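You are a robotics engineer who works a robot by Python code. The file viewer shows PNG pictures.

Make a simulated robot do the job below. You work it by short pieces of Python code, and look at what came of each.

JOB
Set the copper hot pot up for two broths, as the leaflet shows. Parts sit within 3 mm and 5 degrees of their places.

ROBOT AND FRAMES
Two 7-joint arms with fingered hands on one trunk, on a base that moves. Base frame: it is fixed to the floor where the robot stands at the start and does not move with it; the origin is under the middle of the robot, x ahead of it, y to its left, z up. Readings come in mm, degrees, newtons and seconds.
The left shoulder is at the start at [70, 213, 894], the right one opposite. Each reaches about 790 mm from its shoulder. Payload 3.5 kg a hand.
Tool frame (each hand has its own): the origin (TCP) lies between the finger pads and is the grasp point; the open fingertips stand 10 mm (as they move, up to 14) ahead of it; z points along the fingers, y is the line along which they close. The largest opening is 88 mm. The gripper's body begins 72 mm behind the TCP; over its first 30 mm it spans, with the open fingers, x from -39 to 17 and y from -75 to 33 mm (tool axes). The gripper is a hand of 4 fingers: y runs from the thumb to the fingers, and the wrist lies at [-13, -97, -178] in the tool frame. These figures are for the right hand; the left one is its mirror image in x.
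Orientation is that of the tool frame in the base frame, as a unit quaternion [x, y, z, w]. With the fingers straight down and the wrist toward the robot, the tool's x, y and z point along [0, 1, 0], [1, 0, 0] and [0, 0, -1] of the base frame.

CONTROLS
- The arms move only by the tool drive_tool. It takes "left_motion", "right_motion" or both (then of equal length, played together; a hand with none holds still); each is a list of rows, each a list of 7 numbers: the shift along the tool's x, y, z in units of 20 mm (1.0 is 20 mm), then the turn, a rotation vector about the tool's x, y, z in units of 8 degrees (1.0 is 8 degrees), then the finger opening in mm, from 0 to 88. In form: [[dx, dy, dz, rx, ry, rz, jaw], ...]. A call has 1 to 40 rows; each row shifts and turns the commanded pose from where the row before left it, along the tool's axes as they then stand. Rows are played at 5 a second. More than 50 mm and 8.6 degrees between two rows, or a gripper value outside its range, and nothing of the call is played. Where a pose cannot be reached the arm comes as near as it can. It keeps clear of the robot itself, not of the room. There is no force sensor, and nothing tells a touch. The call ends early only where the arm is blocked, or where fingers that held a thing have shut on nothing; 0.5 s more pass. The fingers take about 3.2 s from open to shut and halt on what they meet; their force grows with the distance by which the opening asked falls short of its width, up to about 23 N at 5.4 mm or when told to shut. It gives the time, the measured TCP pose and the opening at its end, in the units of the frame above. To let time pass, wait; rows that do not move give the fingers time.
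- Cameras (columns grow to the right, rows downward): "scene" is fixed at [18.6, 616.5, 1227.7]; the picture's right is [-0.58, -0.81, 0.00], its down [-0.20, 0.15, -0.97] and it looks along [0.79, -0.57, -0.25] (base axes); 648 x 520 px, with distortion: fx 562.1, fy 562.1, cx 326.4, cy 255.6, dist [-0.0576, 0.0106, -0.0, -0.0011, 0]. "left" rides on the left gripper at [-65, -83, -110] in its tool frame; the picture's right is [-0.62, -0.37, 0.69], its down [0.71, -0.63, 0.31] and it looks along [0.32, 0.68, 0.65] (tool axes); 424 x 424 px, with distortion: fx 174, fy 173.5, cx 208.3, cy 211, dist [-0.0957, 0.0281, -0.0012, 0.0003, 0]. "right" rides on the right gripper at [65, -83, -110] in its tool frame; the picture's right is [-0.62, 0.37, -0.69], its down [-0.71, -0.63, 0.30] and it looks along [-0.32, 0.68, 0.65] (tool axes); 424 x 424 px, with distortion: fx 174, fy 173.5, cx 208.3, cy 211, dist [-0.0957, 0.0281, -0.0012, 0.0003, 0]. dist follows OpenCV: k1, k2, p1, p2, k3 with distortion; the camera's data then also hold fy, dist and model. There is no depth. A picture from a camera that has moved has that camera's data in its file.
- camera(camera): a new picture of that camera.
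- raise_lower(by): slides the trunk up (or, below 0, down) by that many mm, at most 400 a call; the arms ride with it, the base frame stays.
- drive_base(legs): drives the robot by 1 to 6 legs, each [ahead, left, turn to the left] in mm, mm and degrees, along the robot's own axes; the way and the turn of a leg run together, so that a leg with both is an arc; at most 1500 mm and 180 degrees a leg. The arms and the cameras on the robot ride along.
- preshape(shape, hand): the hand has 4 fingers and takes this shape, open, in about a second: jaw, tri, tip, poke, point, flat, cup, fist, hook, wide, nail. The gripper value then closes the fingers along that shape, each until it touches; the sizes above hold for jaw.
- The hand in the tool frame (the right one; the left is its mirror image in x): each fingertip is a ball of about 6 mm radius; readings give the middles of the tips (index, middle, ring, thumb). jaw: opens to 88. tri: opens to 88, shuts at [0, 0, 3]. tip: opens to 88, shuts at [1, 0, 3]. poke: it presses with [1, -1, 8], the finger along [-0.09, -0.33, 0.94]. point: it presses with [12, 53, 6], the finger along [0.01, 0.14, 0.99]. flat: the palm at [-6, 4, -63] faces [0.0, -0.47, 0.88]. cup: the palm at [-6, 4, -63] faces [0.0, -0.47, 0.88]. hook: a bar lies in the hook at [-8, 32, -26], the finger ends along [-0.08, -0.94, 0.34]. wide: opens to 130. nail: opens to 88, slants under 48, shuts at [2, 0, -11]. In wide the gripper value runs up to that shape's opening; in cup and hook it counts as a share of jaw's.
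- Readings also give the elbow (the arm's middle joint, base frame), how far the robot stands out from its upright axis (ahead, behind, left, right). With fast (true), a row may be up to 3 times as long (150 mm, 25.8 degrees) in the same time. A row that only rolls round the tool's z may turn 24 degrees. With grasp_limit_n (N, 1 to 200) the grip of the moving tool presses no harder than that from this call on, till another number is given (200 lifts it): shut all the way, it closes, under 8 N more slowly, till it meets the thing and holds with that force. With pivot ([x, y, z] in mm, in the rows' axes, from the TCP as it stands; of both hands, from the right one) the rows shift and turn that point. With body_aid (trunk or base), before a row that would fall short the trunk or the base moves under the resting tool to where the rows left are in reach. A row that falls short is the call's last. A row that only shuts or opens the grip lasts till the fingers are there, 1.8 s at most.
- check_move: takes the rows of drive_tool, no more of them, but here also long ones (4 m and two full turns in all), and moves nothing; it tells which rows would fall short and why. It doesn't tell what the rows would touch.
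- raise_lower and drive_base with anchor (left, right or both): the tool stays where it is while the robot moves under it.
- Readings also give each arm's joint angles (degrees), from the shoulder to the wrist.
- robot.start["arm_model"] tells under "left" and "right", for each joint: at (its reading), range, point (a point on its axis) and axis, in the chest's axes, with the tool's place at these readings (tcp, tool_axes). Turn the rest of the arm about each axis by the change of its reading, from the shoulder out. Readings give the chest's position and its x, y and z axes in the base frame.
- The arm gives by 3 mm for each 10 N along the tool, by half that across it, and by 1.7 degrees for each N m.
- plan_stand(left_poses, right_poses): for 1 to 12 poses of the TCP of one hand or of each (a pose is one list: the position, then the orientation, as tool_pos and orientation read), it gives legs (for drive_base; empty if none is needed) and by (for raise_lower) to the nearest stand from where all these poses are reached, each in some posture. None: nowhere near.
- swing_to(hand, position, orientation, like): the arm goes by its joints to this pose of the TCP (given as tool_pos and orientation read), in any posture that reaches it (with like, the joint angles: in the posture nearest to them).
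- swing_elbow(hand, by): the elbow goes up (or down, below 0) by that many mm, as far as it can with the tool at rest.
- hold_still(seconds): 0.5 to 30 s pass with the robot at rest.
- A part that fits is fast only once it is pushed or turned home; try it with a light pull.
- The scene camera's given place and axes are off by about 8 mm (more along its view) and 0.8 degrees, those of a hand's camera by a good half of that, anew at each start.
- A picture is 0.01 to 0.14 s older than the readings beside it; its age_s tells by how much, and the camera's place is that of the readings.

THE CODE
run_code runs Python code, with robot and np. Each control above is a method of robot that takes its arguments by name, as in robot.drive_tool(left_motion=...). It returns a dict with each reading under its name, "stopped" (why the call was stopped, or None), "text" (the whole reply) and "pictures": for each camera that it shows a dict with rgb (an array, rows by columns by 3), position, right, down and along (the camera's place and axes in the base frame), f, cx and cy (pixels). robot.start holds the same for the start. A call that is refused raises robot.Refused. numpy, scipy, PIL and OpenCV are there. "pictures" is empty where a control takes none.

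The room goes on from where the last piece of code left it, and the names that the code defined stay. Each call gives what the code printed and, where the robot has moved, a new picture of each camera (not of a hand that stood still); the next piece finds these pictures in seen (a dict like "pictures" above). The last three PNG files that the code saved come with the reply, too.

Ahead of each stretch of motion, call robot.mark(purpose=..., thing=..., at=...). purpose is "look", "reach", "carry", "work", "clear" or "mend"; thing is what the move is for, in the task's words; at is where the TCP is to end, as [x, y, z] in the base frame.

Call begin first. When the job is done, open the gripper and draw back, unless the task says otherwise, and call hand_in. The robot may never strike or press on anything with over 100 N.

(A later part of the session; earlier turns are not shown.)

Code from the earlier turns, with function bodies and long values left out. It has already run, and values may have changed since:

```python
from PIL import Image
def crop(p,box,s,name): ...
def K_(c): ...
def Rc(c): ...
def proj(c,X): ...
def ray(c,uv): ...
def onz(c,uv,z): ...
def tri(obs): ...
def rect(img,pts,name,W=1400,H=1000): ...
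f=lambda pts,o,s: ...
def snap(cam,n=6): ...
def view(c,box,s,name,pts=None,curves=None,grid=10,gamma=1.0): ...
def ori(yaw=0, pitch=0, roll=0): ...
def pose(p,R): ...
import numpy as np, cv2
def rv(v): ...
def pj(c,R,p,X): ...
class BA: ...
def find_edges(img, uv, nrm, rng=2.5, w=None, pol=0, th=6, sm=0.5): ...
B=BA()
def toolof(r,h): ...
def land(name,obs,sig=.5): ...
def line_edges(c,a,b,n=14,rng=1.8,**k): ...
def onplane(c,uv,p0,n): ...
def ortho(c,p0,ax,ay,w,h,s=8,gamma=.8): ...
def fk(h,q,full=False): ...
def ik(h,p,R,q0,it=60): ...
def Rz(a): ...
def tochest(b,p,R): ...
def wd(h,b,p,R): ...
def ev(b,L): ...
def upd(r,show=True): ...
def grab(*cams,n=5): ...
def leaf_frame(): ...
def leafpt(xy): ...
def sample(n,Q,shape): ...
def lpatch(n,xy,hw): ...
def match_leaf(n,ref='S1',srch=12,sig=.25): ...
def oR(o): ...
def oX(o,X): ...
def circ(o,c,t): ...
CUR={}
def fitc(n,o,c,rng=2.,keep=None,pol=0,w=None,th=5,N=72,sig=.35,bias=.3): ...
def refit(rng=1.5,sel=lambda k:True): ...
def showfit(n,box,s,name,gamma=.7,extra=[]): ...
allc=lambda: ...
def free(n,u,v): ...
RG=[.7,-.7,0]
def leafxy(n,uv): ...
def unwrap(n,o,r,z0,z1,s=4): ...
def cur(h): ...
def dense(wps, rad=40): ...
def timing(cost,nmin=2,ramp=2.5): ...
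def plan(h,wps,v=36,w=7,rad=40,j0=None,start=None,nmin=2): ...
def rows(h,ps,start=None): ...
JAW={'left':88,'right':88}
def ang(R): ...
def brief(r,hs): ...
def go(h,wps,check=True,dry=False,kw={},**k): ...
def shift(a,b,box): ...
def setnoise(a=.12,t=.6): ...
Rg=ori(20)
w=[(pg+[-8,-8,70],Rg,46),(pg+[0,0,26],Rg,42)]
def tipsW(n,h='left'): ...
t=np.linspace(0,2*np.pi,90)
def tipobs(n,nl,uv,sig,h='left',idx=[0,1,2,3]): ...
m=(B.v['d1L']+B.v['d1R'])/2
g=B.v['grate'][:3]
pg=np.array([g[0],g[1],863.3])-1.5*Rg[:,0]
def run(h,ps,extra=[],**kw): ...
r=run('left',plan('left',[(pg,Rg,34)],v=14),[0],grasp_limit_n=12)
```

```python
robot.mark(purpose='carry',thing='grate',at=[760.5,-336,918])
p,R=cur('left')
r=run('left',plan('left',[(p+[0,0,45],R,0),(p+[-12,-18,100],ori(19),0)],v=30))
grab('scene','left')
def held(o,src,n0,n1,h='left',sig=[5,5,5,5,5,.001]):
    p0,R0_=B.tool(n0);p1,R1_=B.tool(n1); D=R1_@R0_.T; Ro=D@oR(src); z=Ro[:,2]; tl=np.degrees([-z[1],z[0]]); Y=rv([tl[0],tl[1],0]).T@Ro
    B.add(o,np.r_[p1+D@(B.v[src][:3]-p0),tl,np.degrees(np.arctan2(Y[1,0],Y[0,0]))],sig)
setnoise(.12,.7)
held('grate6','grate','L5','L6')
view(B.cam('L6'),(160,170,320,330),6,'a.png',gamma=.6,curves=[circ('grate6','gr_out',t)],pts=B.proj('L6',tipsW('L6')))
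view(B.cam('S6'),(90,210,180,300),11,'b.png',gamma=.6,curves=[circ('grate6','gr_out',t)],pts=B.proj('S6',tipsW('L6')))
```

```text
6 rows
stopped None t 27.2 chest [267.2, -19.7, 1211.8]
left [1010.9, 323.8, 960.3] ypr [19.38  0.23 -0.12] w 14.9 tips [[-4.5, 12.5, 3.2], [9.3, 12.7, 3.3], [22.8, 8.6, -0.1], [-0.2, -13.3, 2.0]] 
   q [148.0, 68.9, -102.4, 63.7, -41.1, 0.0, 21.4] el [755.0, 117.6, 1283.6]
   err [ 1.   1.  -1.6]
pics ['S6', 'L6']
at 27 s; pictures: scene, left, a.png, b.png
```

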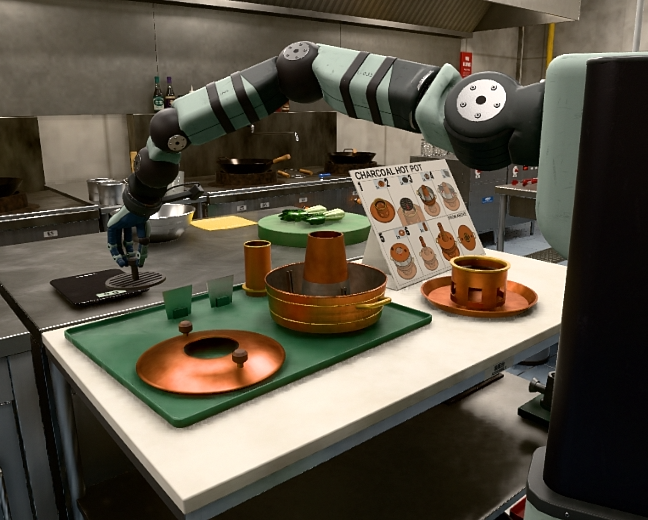

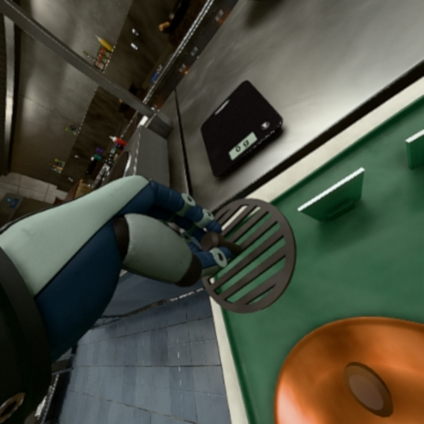

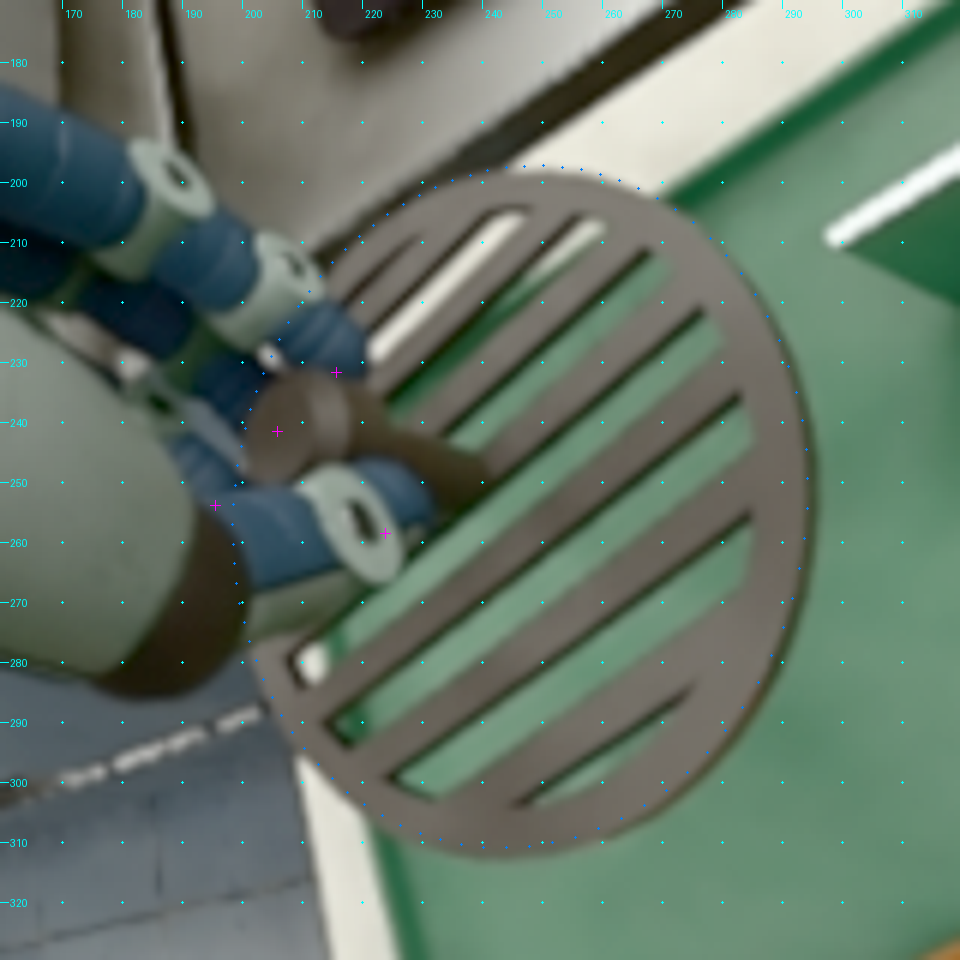

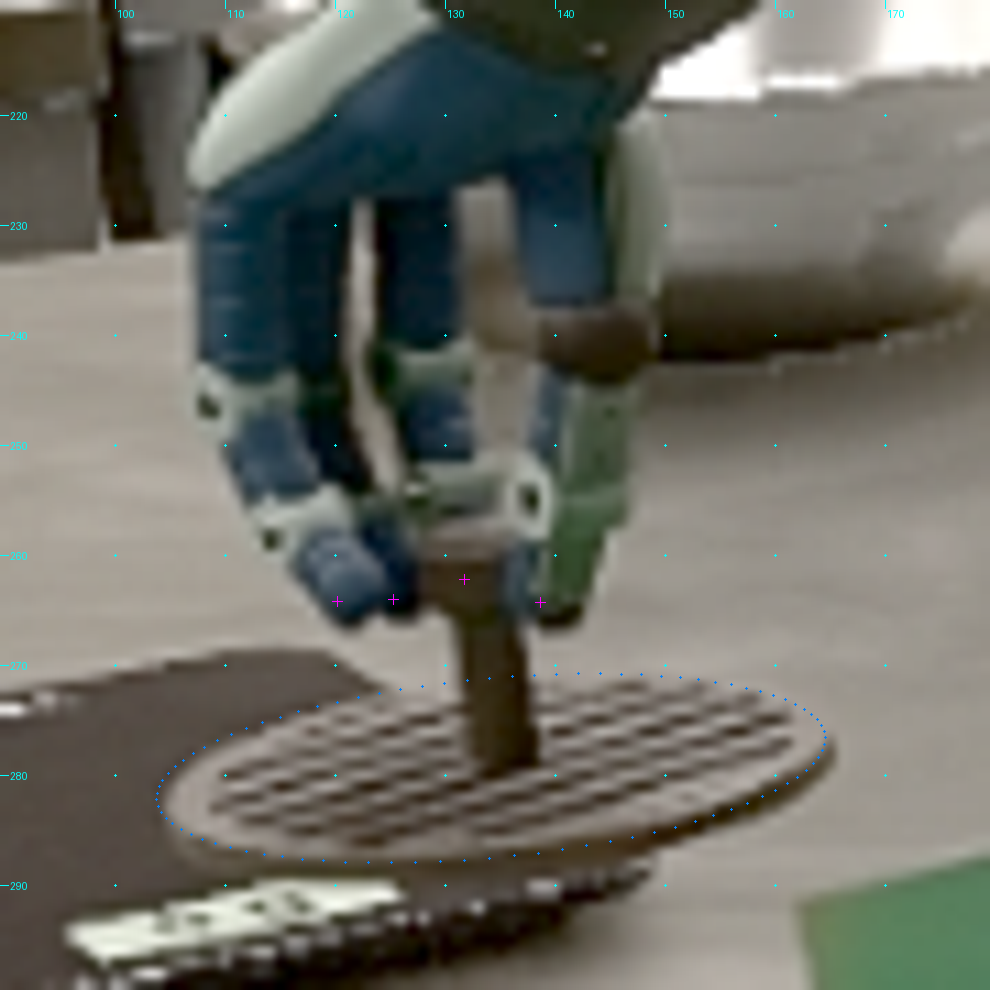

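```python
s_=B.v['stand'][:3]; Rq=ori(5); pq=np.array([s_[0],s_[1],962])-Rq@[.5,.5,0]
w=[((935,130,1068),ori(14),0),((820,-190,1068),ori(7),0),(pq+[0,0,50],Rq,0),(pq,Rq,0)]
ps=plan('left',w,v=40,rad=[90,80,30]); print(np.array([p for p,_,_ in ps]).round())
ck=robot.check_move(left_motion=rows('left',ps+[(pq-[0,0,45],Rq,0)]))['text']; print(ck)
if ck.startswith('every'):
    r=run('left',ps); grab('scene','left')
    held('grate7','grate','L5','L7')
    cv_=[circ('grate7','gr_out',t)]+[circ('stand',c,t) for c in('st_in','st_dish_in','st_dish_fl')]
    view(B.cam('L7'),(160,140,400,380),4.5,'a.png',gamma=.7,curves=cv_)
    view(B.cam('S7'),(410,200,550,325),8,'b.png',gamma=.7,curves=cv_)
```

```text
[[1007.  313.  966.]
 [ 998.  290.  979.]
 [ 985.  258.  997.]
 [ 973.  226. 1015.]
 [ 960.  193. 1032.]
 [ 947.  160. 1047.]
 [ 934.  125. 1058.]
 [ 920.   89. 1065.]
 [ 907.   52. 1068.]
 [ 894.   16. 1068.]
 [ 881.  -21. 1068.]
 [ 868.  -58. 1068.]
 [ 854.  -94. 1068.]
 [ 841. -131. 1068.]
 [ 828. -167. 1065.]
 [ 814. -203. 1058.]
 [ 800. -238. 1049.]
 [ 786. -273. 1036.]
 [ 772. -307. 1023.]
 [ 761. -333.  999.]
 [ 760. -335.  973.]
 [ 760. -335.  962.]]
left hand would fall short: row 15, 16, 17, 18, 19, 20, 22, 23 (row 15: joint 2, 5 at its end (1 is at the shoulder); short by 20.0 mm and 0.0 degrees; another posture of the arm reaches the last pose; with body_aid the robot looks for a place from which the rows are in reach)
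left fingertips at the last pose, as now bent (base frame): [[769.0, -339.0, 915.0], [769.0, -325.0, 915.0], [763.0, -312.0, 918.0], [744.0, -337.0, 916.0]]
at 27 s; pictures: scene
```

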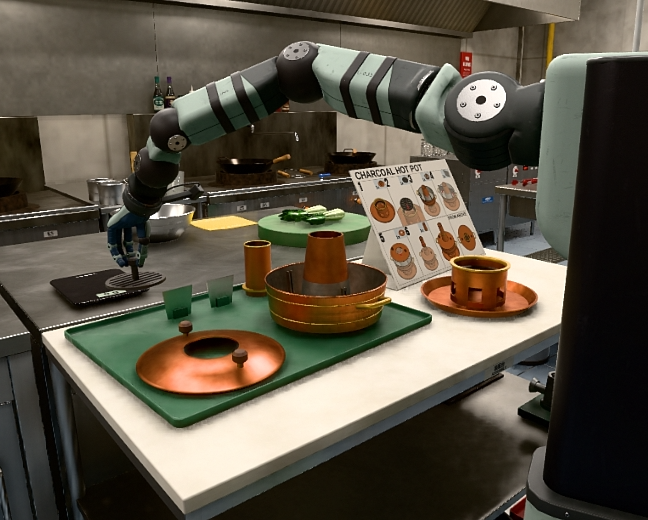

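```python
def chk(h,ps):
    tx=robot.check_move(**{h+'_motion':rows(h,ps)})['text']; return tx.split('\n')[0]
for nm,w in {'wide':[((985,130,1020),ori(14),0),((985,-60,1020),ori(10),0),((860,-250,1010),ori(7),0),(pq+[0,0,35],Rq,0),(pq,Rq,0)],
 'wideyaw':[((985,130,1020),ori(0),0),((975,-60,1020),ori(-25),0),((860,-250,1010),ori(-25),0),(pq+[0,0,35],Rq,0),(pq,Rq,0)],
 'wideyaw+':[((985,130,1020),ori(35),0),((975,-60,1020),ori(30),0),((860,-250,1010),ori(15),0),(pq+[0,0,35],Rq,0),(pq,Rq,0)],
 'yaw-':[((935,130,1068),ori(-10),0),((820,-190,1068),ori(-30),0),(pq+[0,0,50],Rq,0),(pq,Rq,0)],
 'mid':[((960,130,1055),ori(14),0),((880,-170,1055),ori(7),0),(pq+[0,0,40],Rq,0),(pq,Rq,0)]}.items():
    ps=plan('left',w,v=40,rad=70); print(nm,len(ps),chk('left',ps+[(pq-[0,0,45],Rq,0)]))
```

```text
wide 22 every row is in reach
wideyaw 23 every row is in reach
wideyaw+ 22 every row is in reach
yaw- 23 left hand would fall short: row 16 (row 16: the arm would meet the robot's body; short by 23.0 mm and 2.0 degrees; another posture of the arm reaches the last pose; with body_aid the robot looks for a place from which the rows are in reach)
mid 22 every row is in reach
at 27 s; pictures: scene
```

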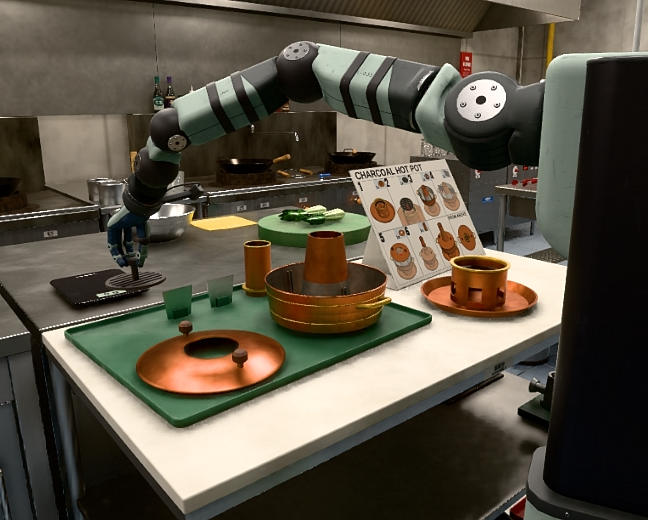

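```python
w=[((975,130,1058),ori(14),0),((905,-165,1058),ori(7),0),(pq+[0,0,40],Rq,0),(pq,Rq,0)]
ps=plan('left',w,v=38,rad=[90,90,30]); ck=chk('left',ps+[(pq-[0,0,45],Rq,0)]); print(ck)
if ck.startswith('every'):
    r=run('left',ps); grab('scene','left')
    held('grate7','grate','L5','L7')
    cv_=[circ('grate7','gr_out',t)]+[circ('stand',c,t) for c in('st_in','st_dish_in','st_dish_fl')]
    view(B.cam('L7'),(160,140,400,380),4.5,'a.png',gamma=.7,curves=cv_)
    view(B.cam('S7'),(410,200,550,325),8,'b.png',gamma=.7,curves=cv_)
```

```text
every row is in reach
23 rows
stopped None t 33.5 chest [265.8, -23.1, 1212.4]
left [756.4, -334.9, 964.3] ypr [ 4.78 -0.07  0.25] w 14.7 tips [[-4.5, 11.3, 3.4], [10.5, 11.9, 1.9], [22.8, 8.6, -0.1], [-0.2, -13.3, 2.0]] 
   q [131.9, -11.4, -1.2, 107.3, 27.8, -12.5, 66.7] el [543.4, -215.3, 1381.3]
   err [-3.71  0.4   2.3 ]
pics ['S7', 'L7']
at 34 s; pictures: scene, left, a.png, b.png
```

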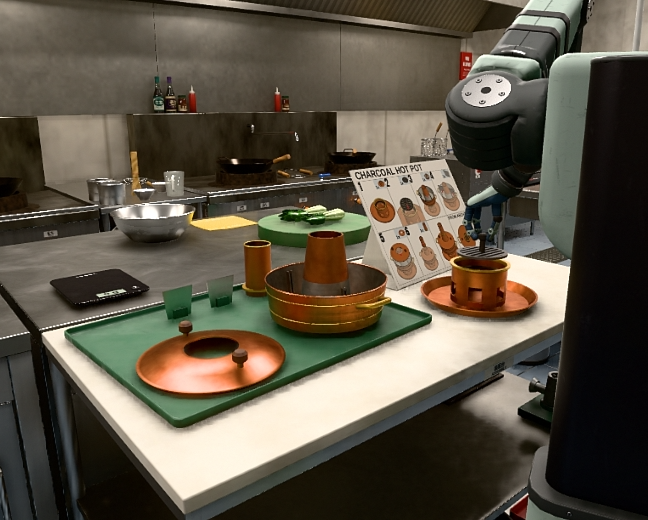

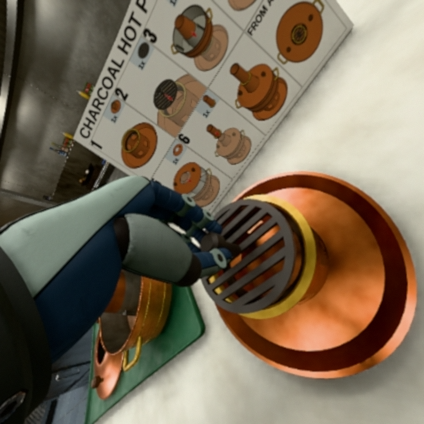

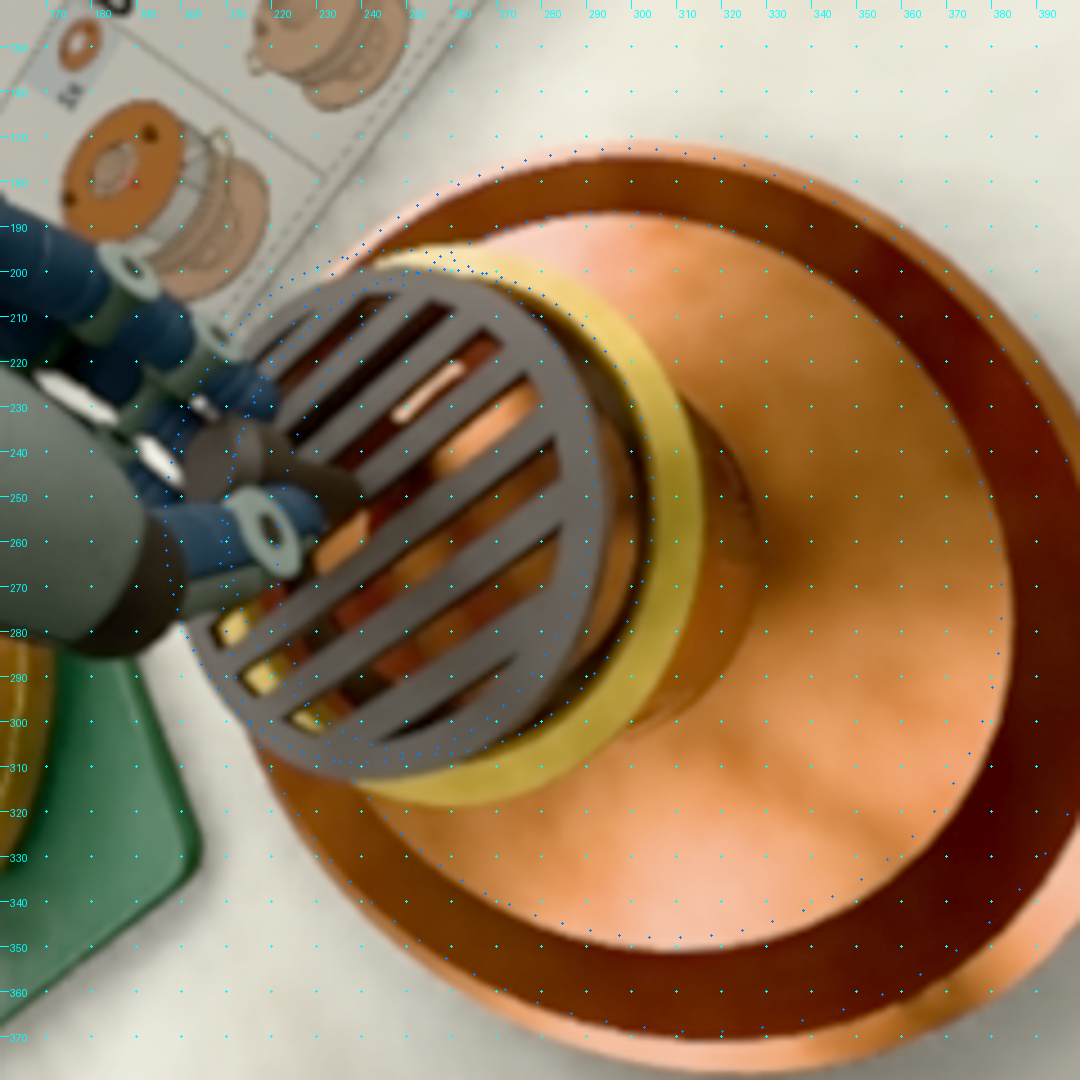

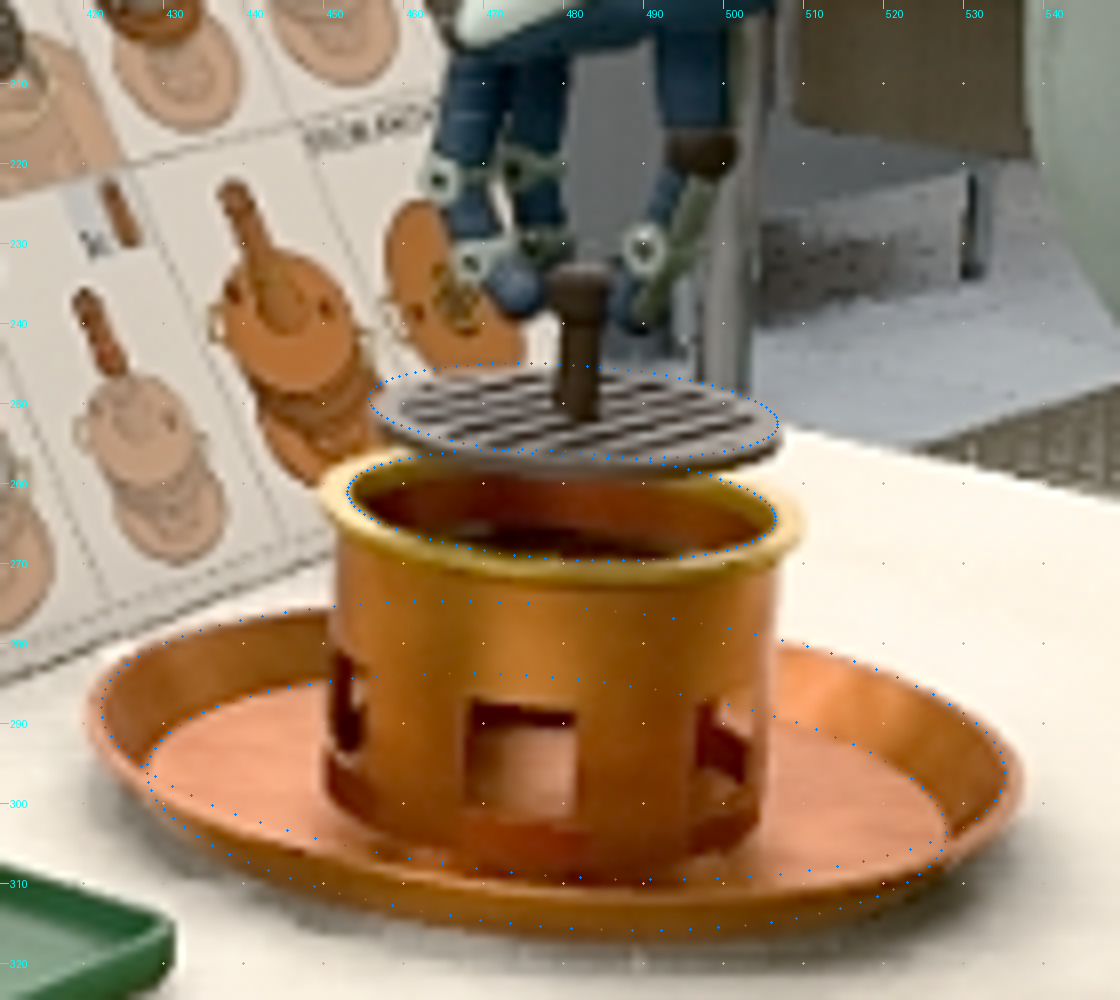

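```python
print(match_leaf('L7'))
for k in('lp1',): B.obs.pop((k,'L7'),None)
fitc('L7','stand','st_in',pol=1,rng=3,w=[.4,.6,0],keep=lambda u,v,a:(u>280))
fitc('L7','stand','st_dish_in',pol=1,rng=4,keep=lambda u,v,a:(u>245)|(v>315),N=120,sig=.45)
fitc('L7','stand','st_dish_fl',pol=-1,rng=4.5,keep=lambda u,v,a:(u>272)|(v>325),N=120,sig=.45)
fitc('L7','grate7','gr_out',rng=3.5,keep=lambda u,v,a:((v<215)&(u>222))|((v>284)&(u<255)),N=100)
fitc('S7','grate7','gr_out',keep=lambda u,v,a:abs(a)<75,pol=-1,rng=1.2)
B.pt('gknob','S7',['grate7','gr_knob'],lambda:oX('grate7',[0,0,B.v['gr_knob'][1]]),(482.2,233.4),.5)
B.pt('gknob','L7',['grate7','gr_knob'],lambda:oX('grate7',[0,0,B.v['gr_knob'][1]]),(206.2,242.2),.7)
B.solve(8); refit(); match_leaf('L7'); B.obs.pop(('lp1','L7'),None); B.solve(8)
B.show('c_scene','c_left','c_right','stand','pot','grate7','st_in','gr_out',*[n for n in B.v if n.startswith('n_')]); B.report()
showfit('L7',(160,140,424,390),4.2,'a.png')
ortho(B.cam('L7'),leafpt([0,0])[0],leafpt([1,0])[0]-leafpt([0,0])[0],leafpt([0,1])[0]-leafpt([0,0])[0],440,320,3.4).save('b.png')
B.add('ledge',[46,-22]);B.add('ledge2',[55,-22])
a1=ortho(B.cam('L7'),B.v['grate7'][:3],[0,-1,0],[1,0,0],130,130,5); view(B.cam('R1'),(60,140,155,232),7,'c.png',gamma=.55,curves=[circ('stand','ledge',t),circ('stand','ledge2',t)])
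a2=Image.open('c.png'); im=Image.new('RGB',(a1.width+a2.width,650)); im.paste(a1,(0,0)); im.paste(a2,(a1.width,0)); im.save('c.png')
```

```text
8
c_scene [ 0.37 -0.37 -0.36  0.05 -0.07 -3.86] +- [0.05 0.06 0.03 1.23 0.97 1.08]
c_left [ 0.54  0.23  0.34  0.86 -0.64  7.8 ] +- [0.07 0.07 0.06 0.39 0.45 0.56]
c_right [ 0.45  0.32 -0.18 -3.79 -0.55 -2.44] +- [0.1  0.1  0.09 0.83 0.82 0.86]
stand [ 759.14 -334.29  905.42    0.     -0.     -0.  ] +- [0.55 0.49 0.53 0.01 0.01 0.  ]
pot [865.62  -0.58 994.99  -0.     0.     0.  ] +- [0.55 0.45 0.49 0.01 0.01 0.  ]
grate7 [ 755.66 -334.16  932.25   -0.75    0.84  -15.17] +- [0.58 0.51 0.69 0.29 0.31 0.  ]
st_in [56.35 -0.  ] +- [0.2 0. ]
gr_out [53.59  0.  ] +- [0.22 0.  ]
n_L0 [ 0.05  0.02  0.05 -0.12  0.24 -0.44] +- [0.07 0.07 0.06 0.42 0.45 0.41]
n_R0 [-0.02  0.02 -0.02 -0.31  0.64  0.38] +- [0.09 0.09 0.09 0.54 0.55 0.57]
n_L1 [-0.08  0.12  0.14  0.44  0.69 -0.11] +- [0.07 0.07 0.06 0.33 0.33 0.31]
n_R1 [ 0.02  0.   -0.01  0.23 -0.51 -0.45] +- [0.09 0.09 0.09 0.54 0.55 0.57]
n_L2 [-0.07  0.03  0.01 -0.69  0.42  0.4 ] +- [0.08 0.09 0.06 0.42 0.41 0.32]
n_L3 [-0.04  0.05 -0.02 -0.9  -0.63  0.19] +- [0.08 0.08 0.06 0.41 0.4  0.31]
n_L4 [-0.04  0.01 -0.04  0.73 -0.43 -0.17] +- [0.11 0.11 0.09 0.47 0.48 0.45]
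n_L5 [0. 0. 0. 0. 0. 0.] +- [0.12 0.12 0.12 0.7  0.7  0.7 ]
n_L6 [0. 0. 0. 0. 0. 0.] +- [0.12 0.12 0.12 0.7  0.7  0.7 ]
n_L7 [ 0.13 -0.19 -0.06  0.09 -0.06  0.03] +- [0.08 0.07 0.08 0.24 0.24 0.23]
  res ('grate7gr_out', 'L7') 33 1.85
at 34 s; pictures: a.png, b.png, c.png
```

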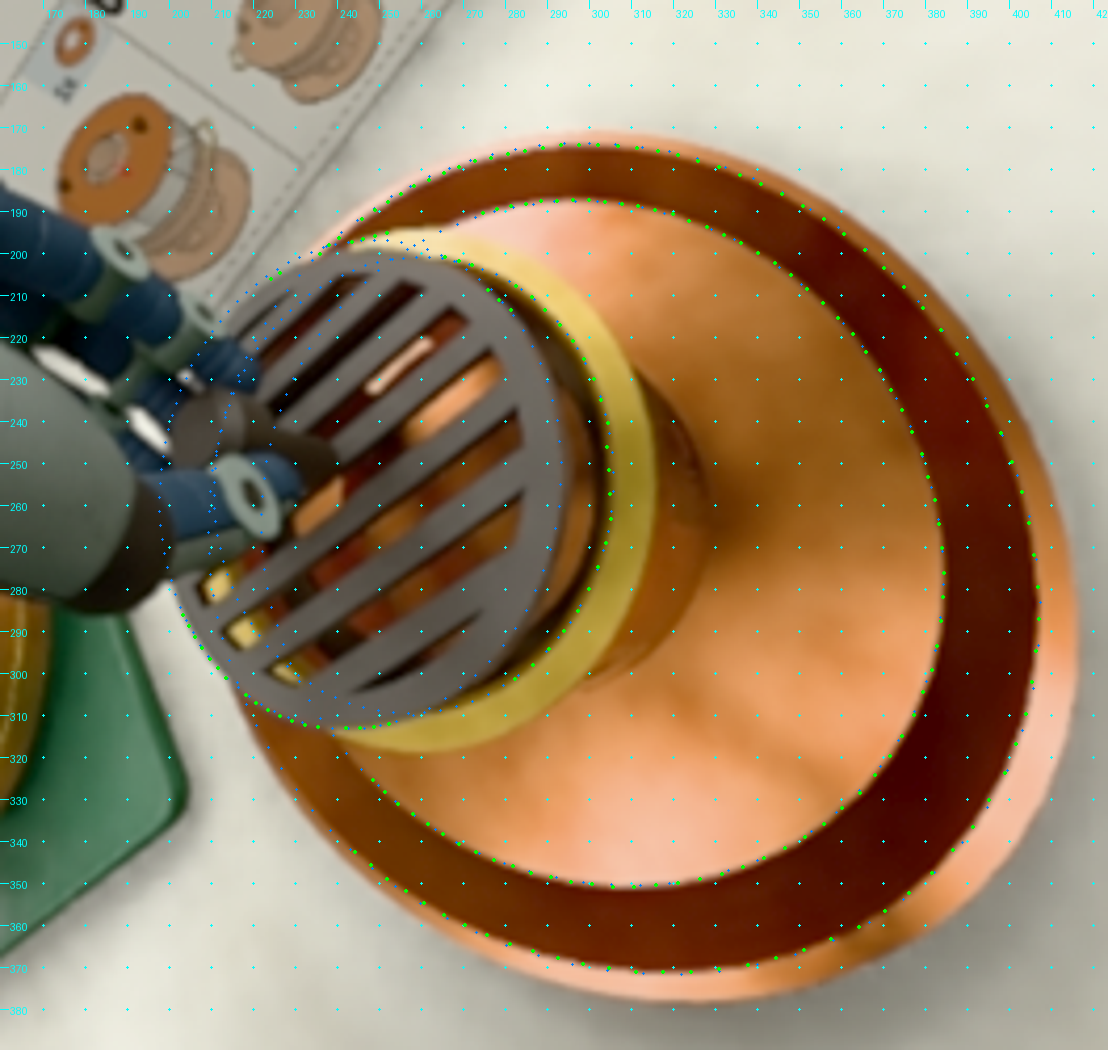

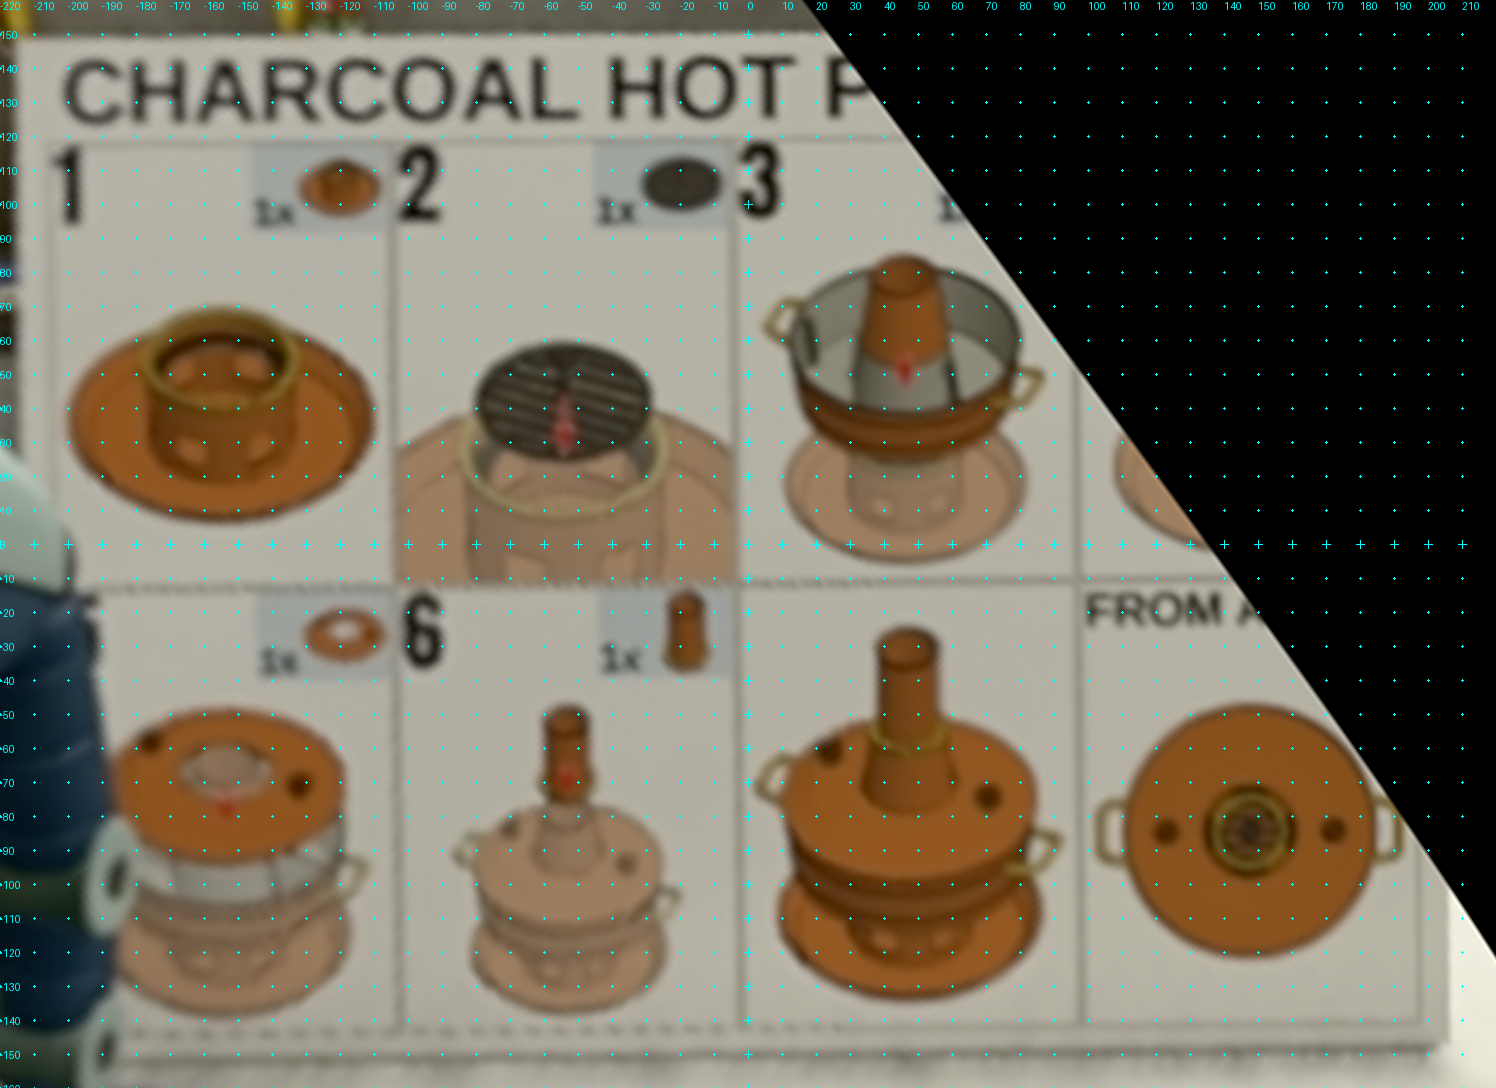

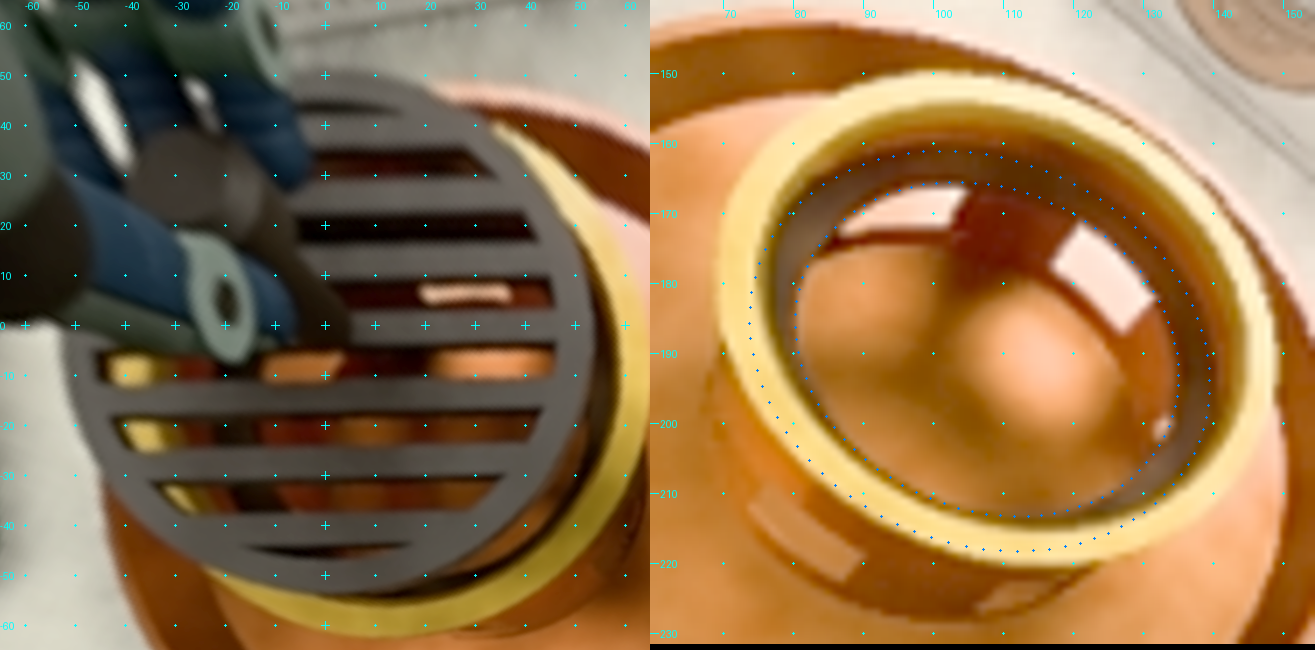

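```python
for k in [k for k in CUR if k[1]=='grate7']: CUR.pop(k)
for k in [k for k in B.obs if k[0]=='grate7gr_out' or (k[0]=='gknob' and k[1] in('S7','L7'))]: B.obs.pop(k)
p,R=cur('left'); R2=Rz(.9)@R; d=np.array([4.0,0.1,0])
r=run('left',plan('left',[(p+d-[0,0,10],R2,0),(p+d-[0,0,44],R2,0)],v=9,rad=5))
grab('scene','left')
held('grate8','grate','L5','L8')
cv_=[circ('grate8','gr_out',t)]+[circ('stand',c,t) for c in('st_in','st_dish_in','st_dish_fl')]
view(B.cam('L8'),(160,160,330,340),6,'a.png',gamma=.6,curves=cv_)
view(B.cam('S8'),(410,200,550,325),8,'b.png',gamma=.7,curves=cv_[1:])
```

```text
7 rows
stopped None t 35.2 chest [264.6, -22.1, 1211.5]
left [761.0, -335.3, 921.2] ypr [5.68 0.02 0.32] w 15.2 tips [[-4.5, 11.3, 3.4], [10.5, 11.9, 1.9], [22.8, 8.6, -0.1], [-0.2, -13.3, 2.0]] 
   q [124.0, -10.8, -1.9, 103.7, 28.6, -9.3, 69.1] el [555.1, -234.2, 1351.5]
   err [ 0.6 -0.5  0.9]
pics ['S8', 'L8']
at 35 s; pictures: scene, left, a.png, b.png
```

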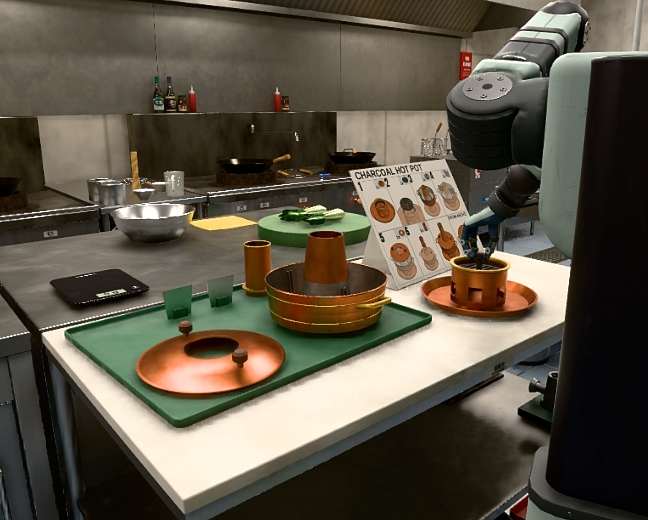

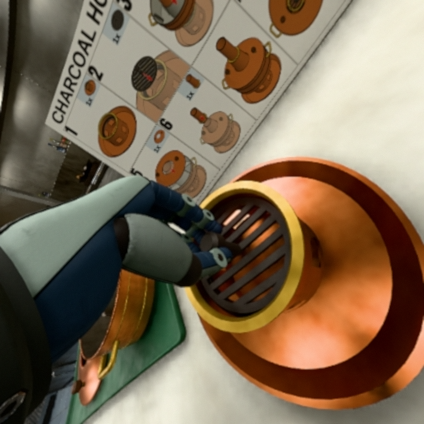

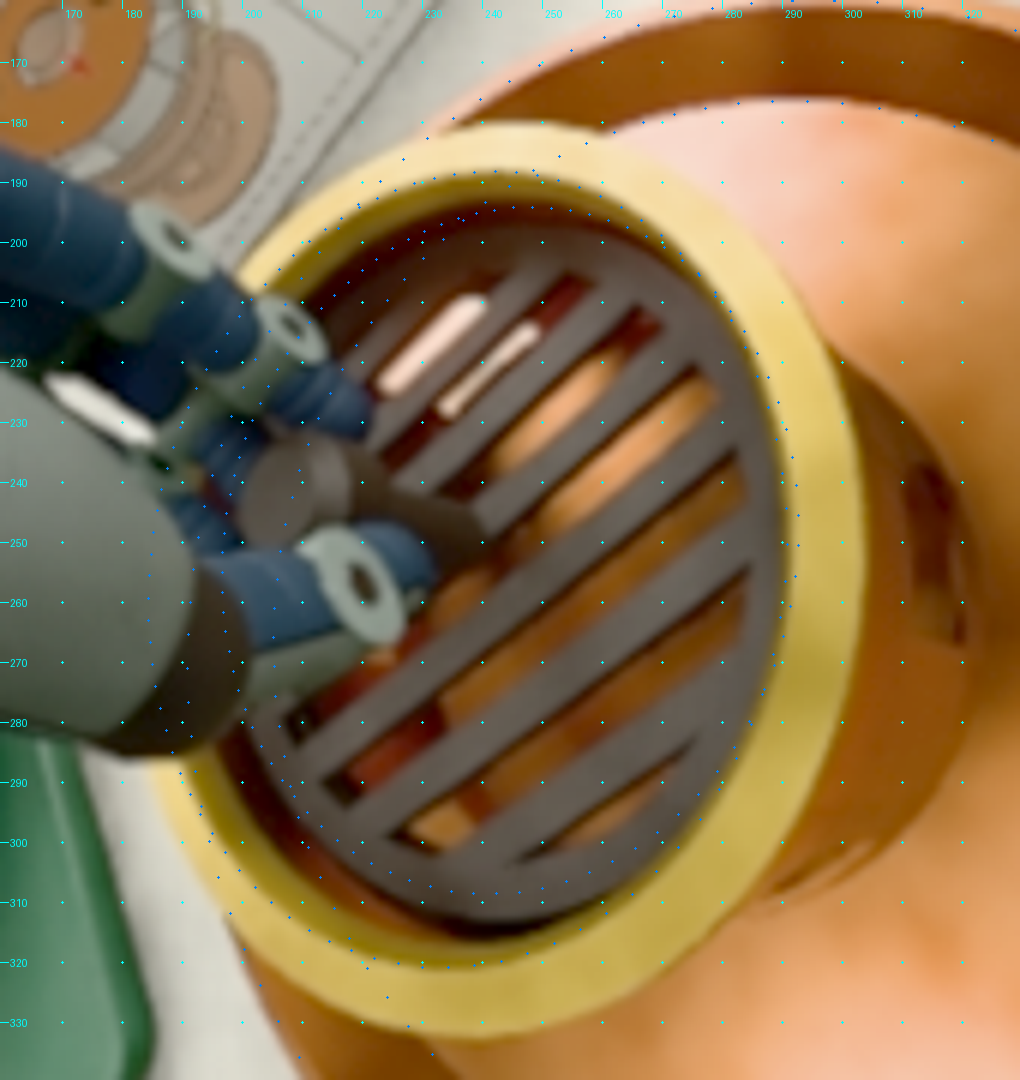

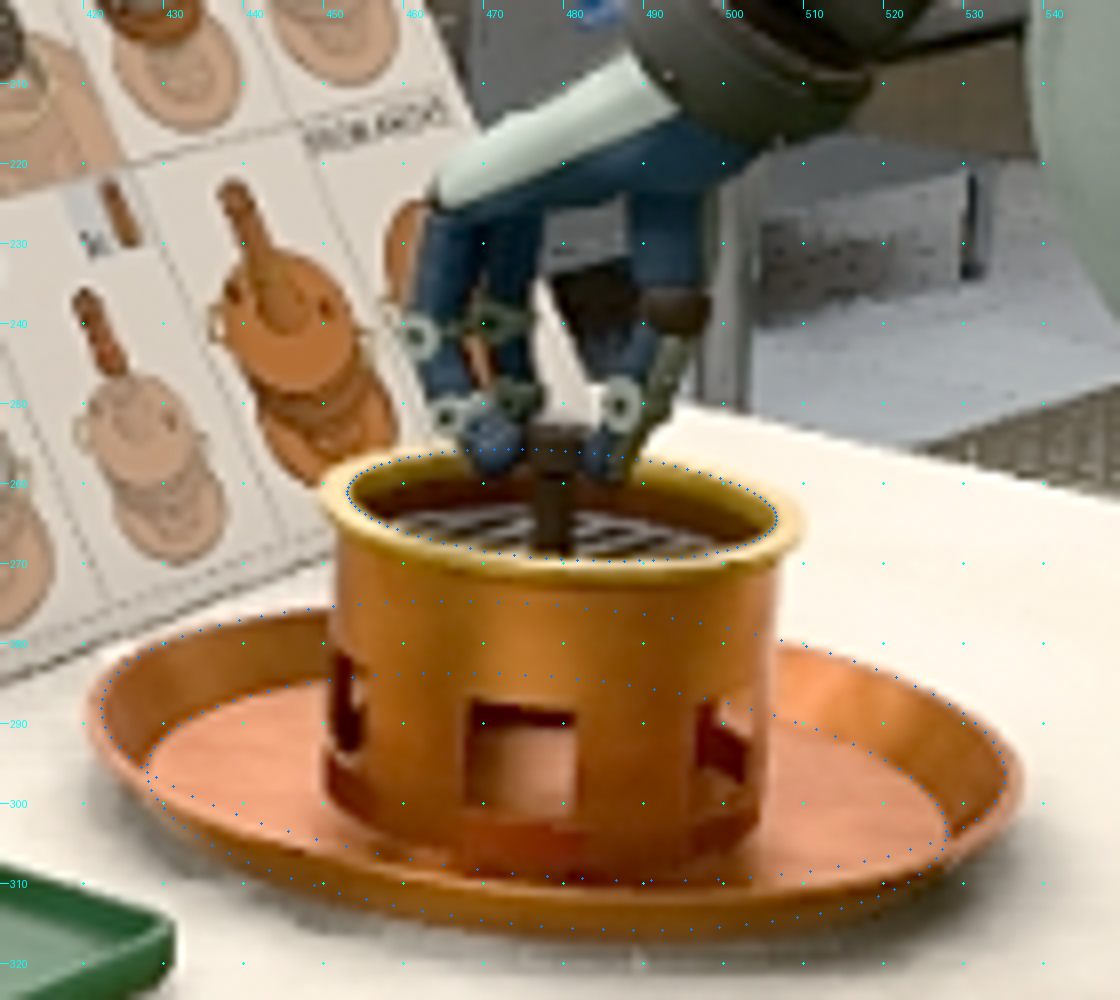

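```python
def fit_stand(n,rng=3,kin=None,kd=None,kf=None):
    if kin: fitc(n,'stand','st_in',pol=1,rng=rng,w=[.4,.6,0],keep=kin,sig=.45)
    if kd: fitc(n,'stand','st_dish_in',pol=1,rng=rng,keep=kd,N=120,sig=.5)
    if kf: fitc(n,'stand','st_dish_fl',pol=-1,rng=rng,keep=kf,N=120,sig=.5)
fit_stand('L8',2,lambda u,v,a:(u>212)|(v>290),lambda u,v,a:(u>245)|(v>325),lambda u,v,a:(u>272)|(v>338)); match_leaf('L8'); B.obs.pop(('lp1','L8'),None)
B.solve(8); refit(sel=lambda k:k[0]=='L8'); B.solve(8); B.show('stand','st_in','c_left','n_L7','n_L8'); B.report()
print(tri([(B.cam('S8'),(479.3,253.4)),(B.cam('L8'),(206.3,242.6))]))
ortho(B.cam('L8'),[*B.v['stand'][:2],889],[0,-1,0],[1,0,0],130,130,7,gamma=.6).save('a.png')
```

```text
stand [ 759.08 -334.36  905.06    0.     -0.      0.  ] +- [0.52 0.44 0.51 0.01 0.01 0.  ]
st_in [56.43 -0.  ] +- [0.16 0.  ]
c_left [ 0.56  0.26  0.31  0.96 -0.7   7.74] +- [0.06 0.06 0.06 0.38 0.45 0.56]
n_L7 [ 0.07 -0.13 -0.09  0.13 -0.15 -0.14] +- [0.07 0.06 0.07 0.18 0.19 0.2 ]
n_L8 [ 0.1  -0.05  0.04 -0.05  0.09  0.23] +- [0.06 0.06 0.07 0.18 0.19 0.19]
(array([ 761.1 , -332.97,  925.7 ]), [array([-0.3, -0.3]), array([1. , 0.6])])
at 35 s; pictures: a.png
```

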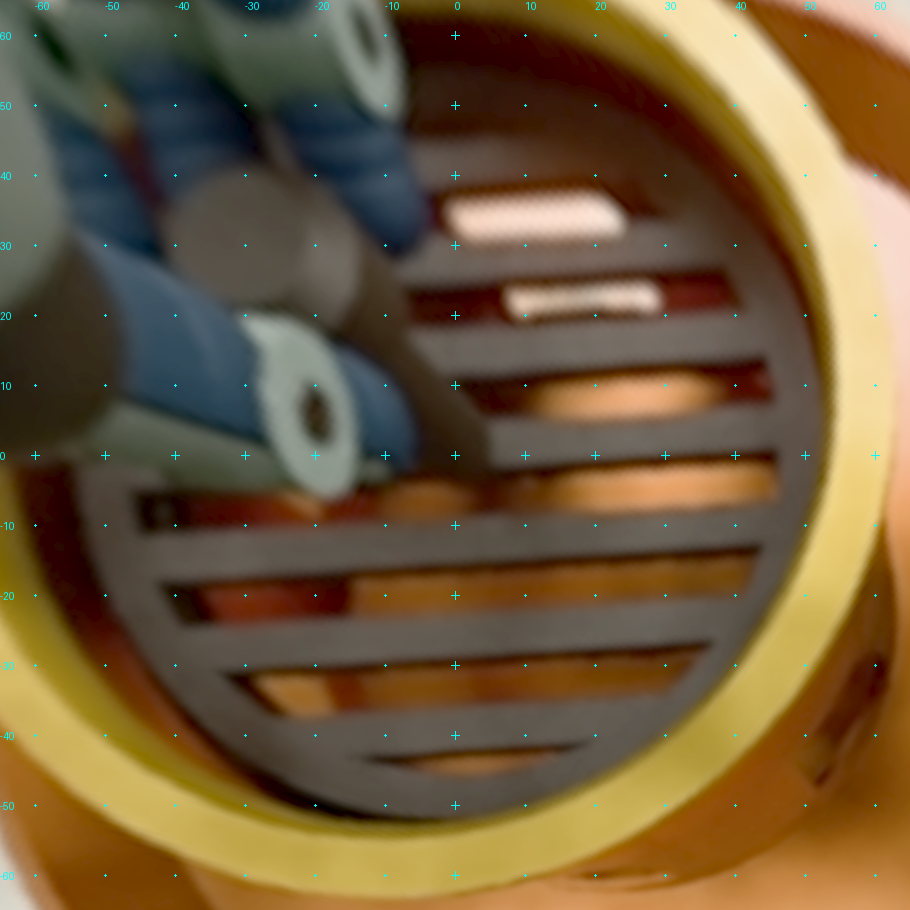

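```python
p,R=cur('left'); pc=B.v['pot'][:3].copy(); Rp=ori(-80); pp=np.array([pc[0],pc[1],979])-3*Rp[:,0]
up=p+[0,0,70]
w=[(up,R,50),((815,-215,1050),ori(-25),75),(pp+[-2,-12,72],ori(-76),88),(pp+[0,0,40],Rp,88)]
ps=plan('left',w,j0=40,rad=[40,60,20]); ck=chk('left',ps+[(pp,Rp,88)]); print(len(ps),ck)
s_=B.v['stand'][:3]; Rq=ori(5.2); pq=np.array([s_[0],s_[1],1100])-3*Rq[:,0]
ps2=plan('left',[(pp+[0,0,90],ori(-75),0),((830,-150,1110),ori(-38),0),(pq+[0,0,8],Rq,0),(pq-[0,0,55],Rq,0)],start=(pp,Rp),v=50,w=8)
print(len(ps2),chk('left',ps[1::2]+[ps[-1],(pp,Rp,88)]+ps2))
if ck.startswith('every'):
    robot.mark(purpose='clear',thing='grate',at=[float(x) for x in up])
    run('left',[],[40])
    robot.mark(purpose='reach',thing='pot',at=[float(x) for x in pp])
    r=run('left',plan('left',w,rad=[40,60,20])); grab('scene','left')
```

```text
17 every row is in reach
15 left hand would fall short: row 20 (row 20: the arm would meet the robot's body; short by 11.0 mm and 2.0 degrees; another posture of the arm reaches the last pose; with body_aid the robot looks for a place from which the rows are in reach)
1 rows
stopped None t 37.0 chest [264.9, -22.2, 1211.5]
left [762.0, -334.5, 919.1] ypr [ 5.75 -0.15  0.33] w 38.8 tips [[-4.6, 25.8, 2.8], [9.6, 26.2, 3.8], [23.4, 26.3, -0.1], [-0.6, -27.4, 3.1]] 
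   q [123.8, -10.8, -1.9, 103.6, 28.6, -9.3, 69.1] el [555.9, -236.0, 1351.5]
17 rows
stopped None t 40.9 chest [266.5, -20.0, 1212.0]
left [861.7, -1.0, 1017.8] ypr [-79.9    0.22  -0.13] w 83.2 tips [[-4.3, 49.4, 1.6], [8.8, 50.0, 3.8], [23.0, 51.7, 0.6], [-0.3, -49.2, 1.1]] 
   q [153.0, 38.5, -84.1, 106.7, -67.9, -22.3, -69.6] el [716.1, 25.6, 1399.9]
   err [-0.99  0.13 -1.2 ]
pics ['S9', 'L9']
at 41 s; pictures: scene, left
```

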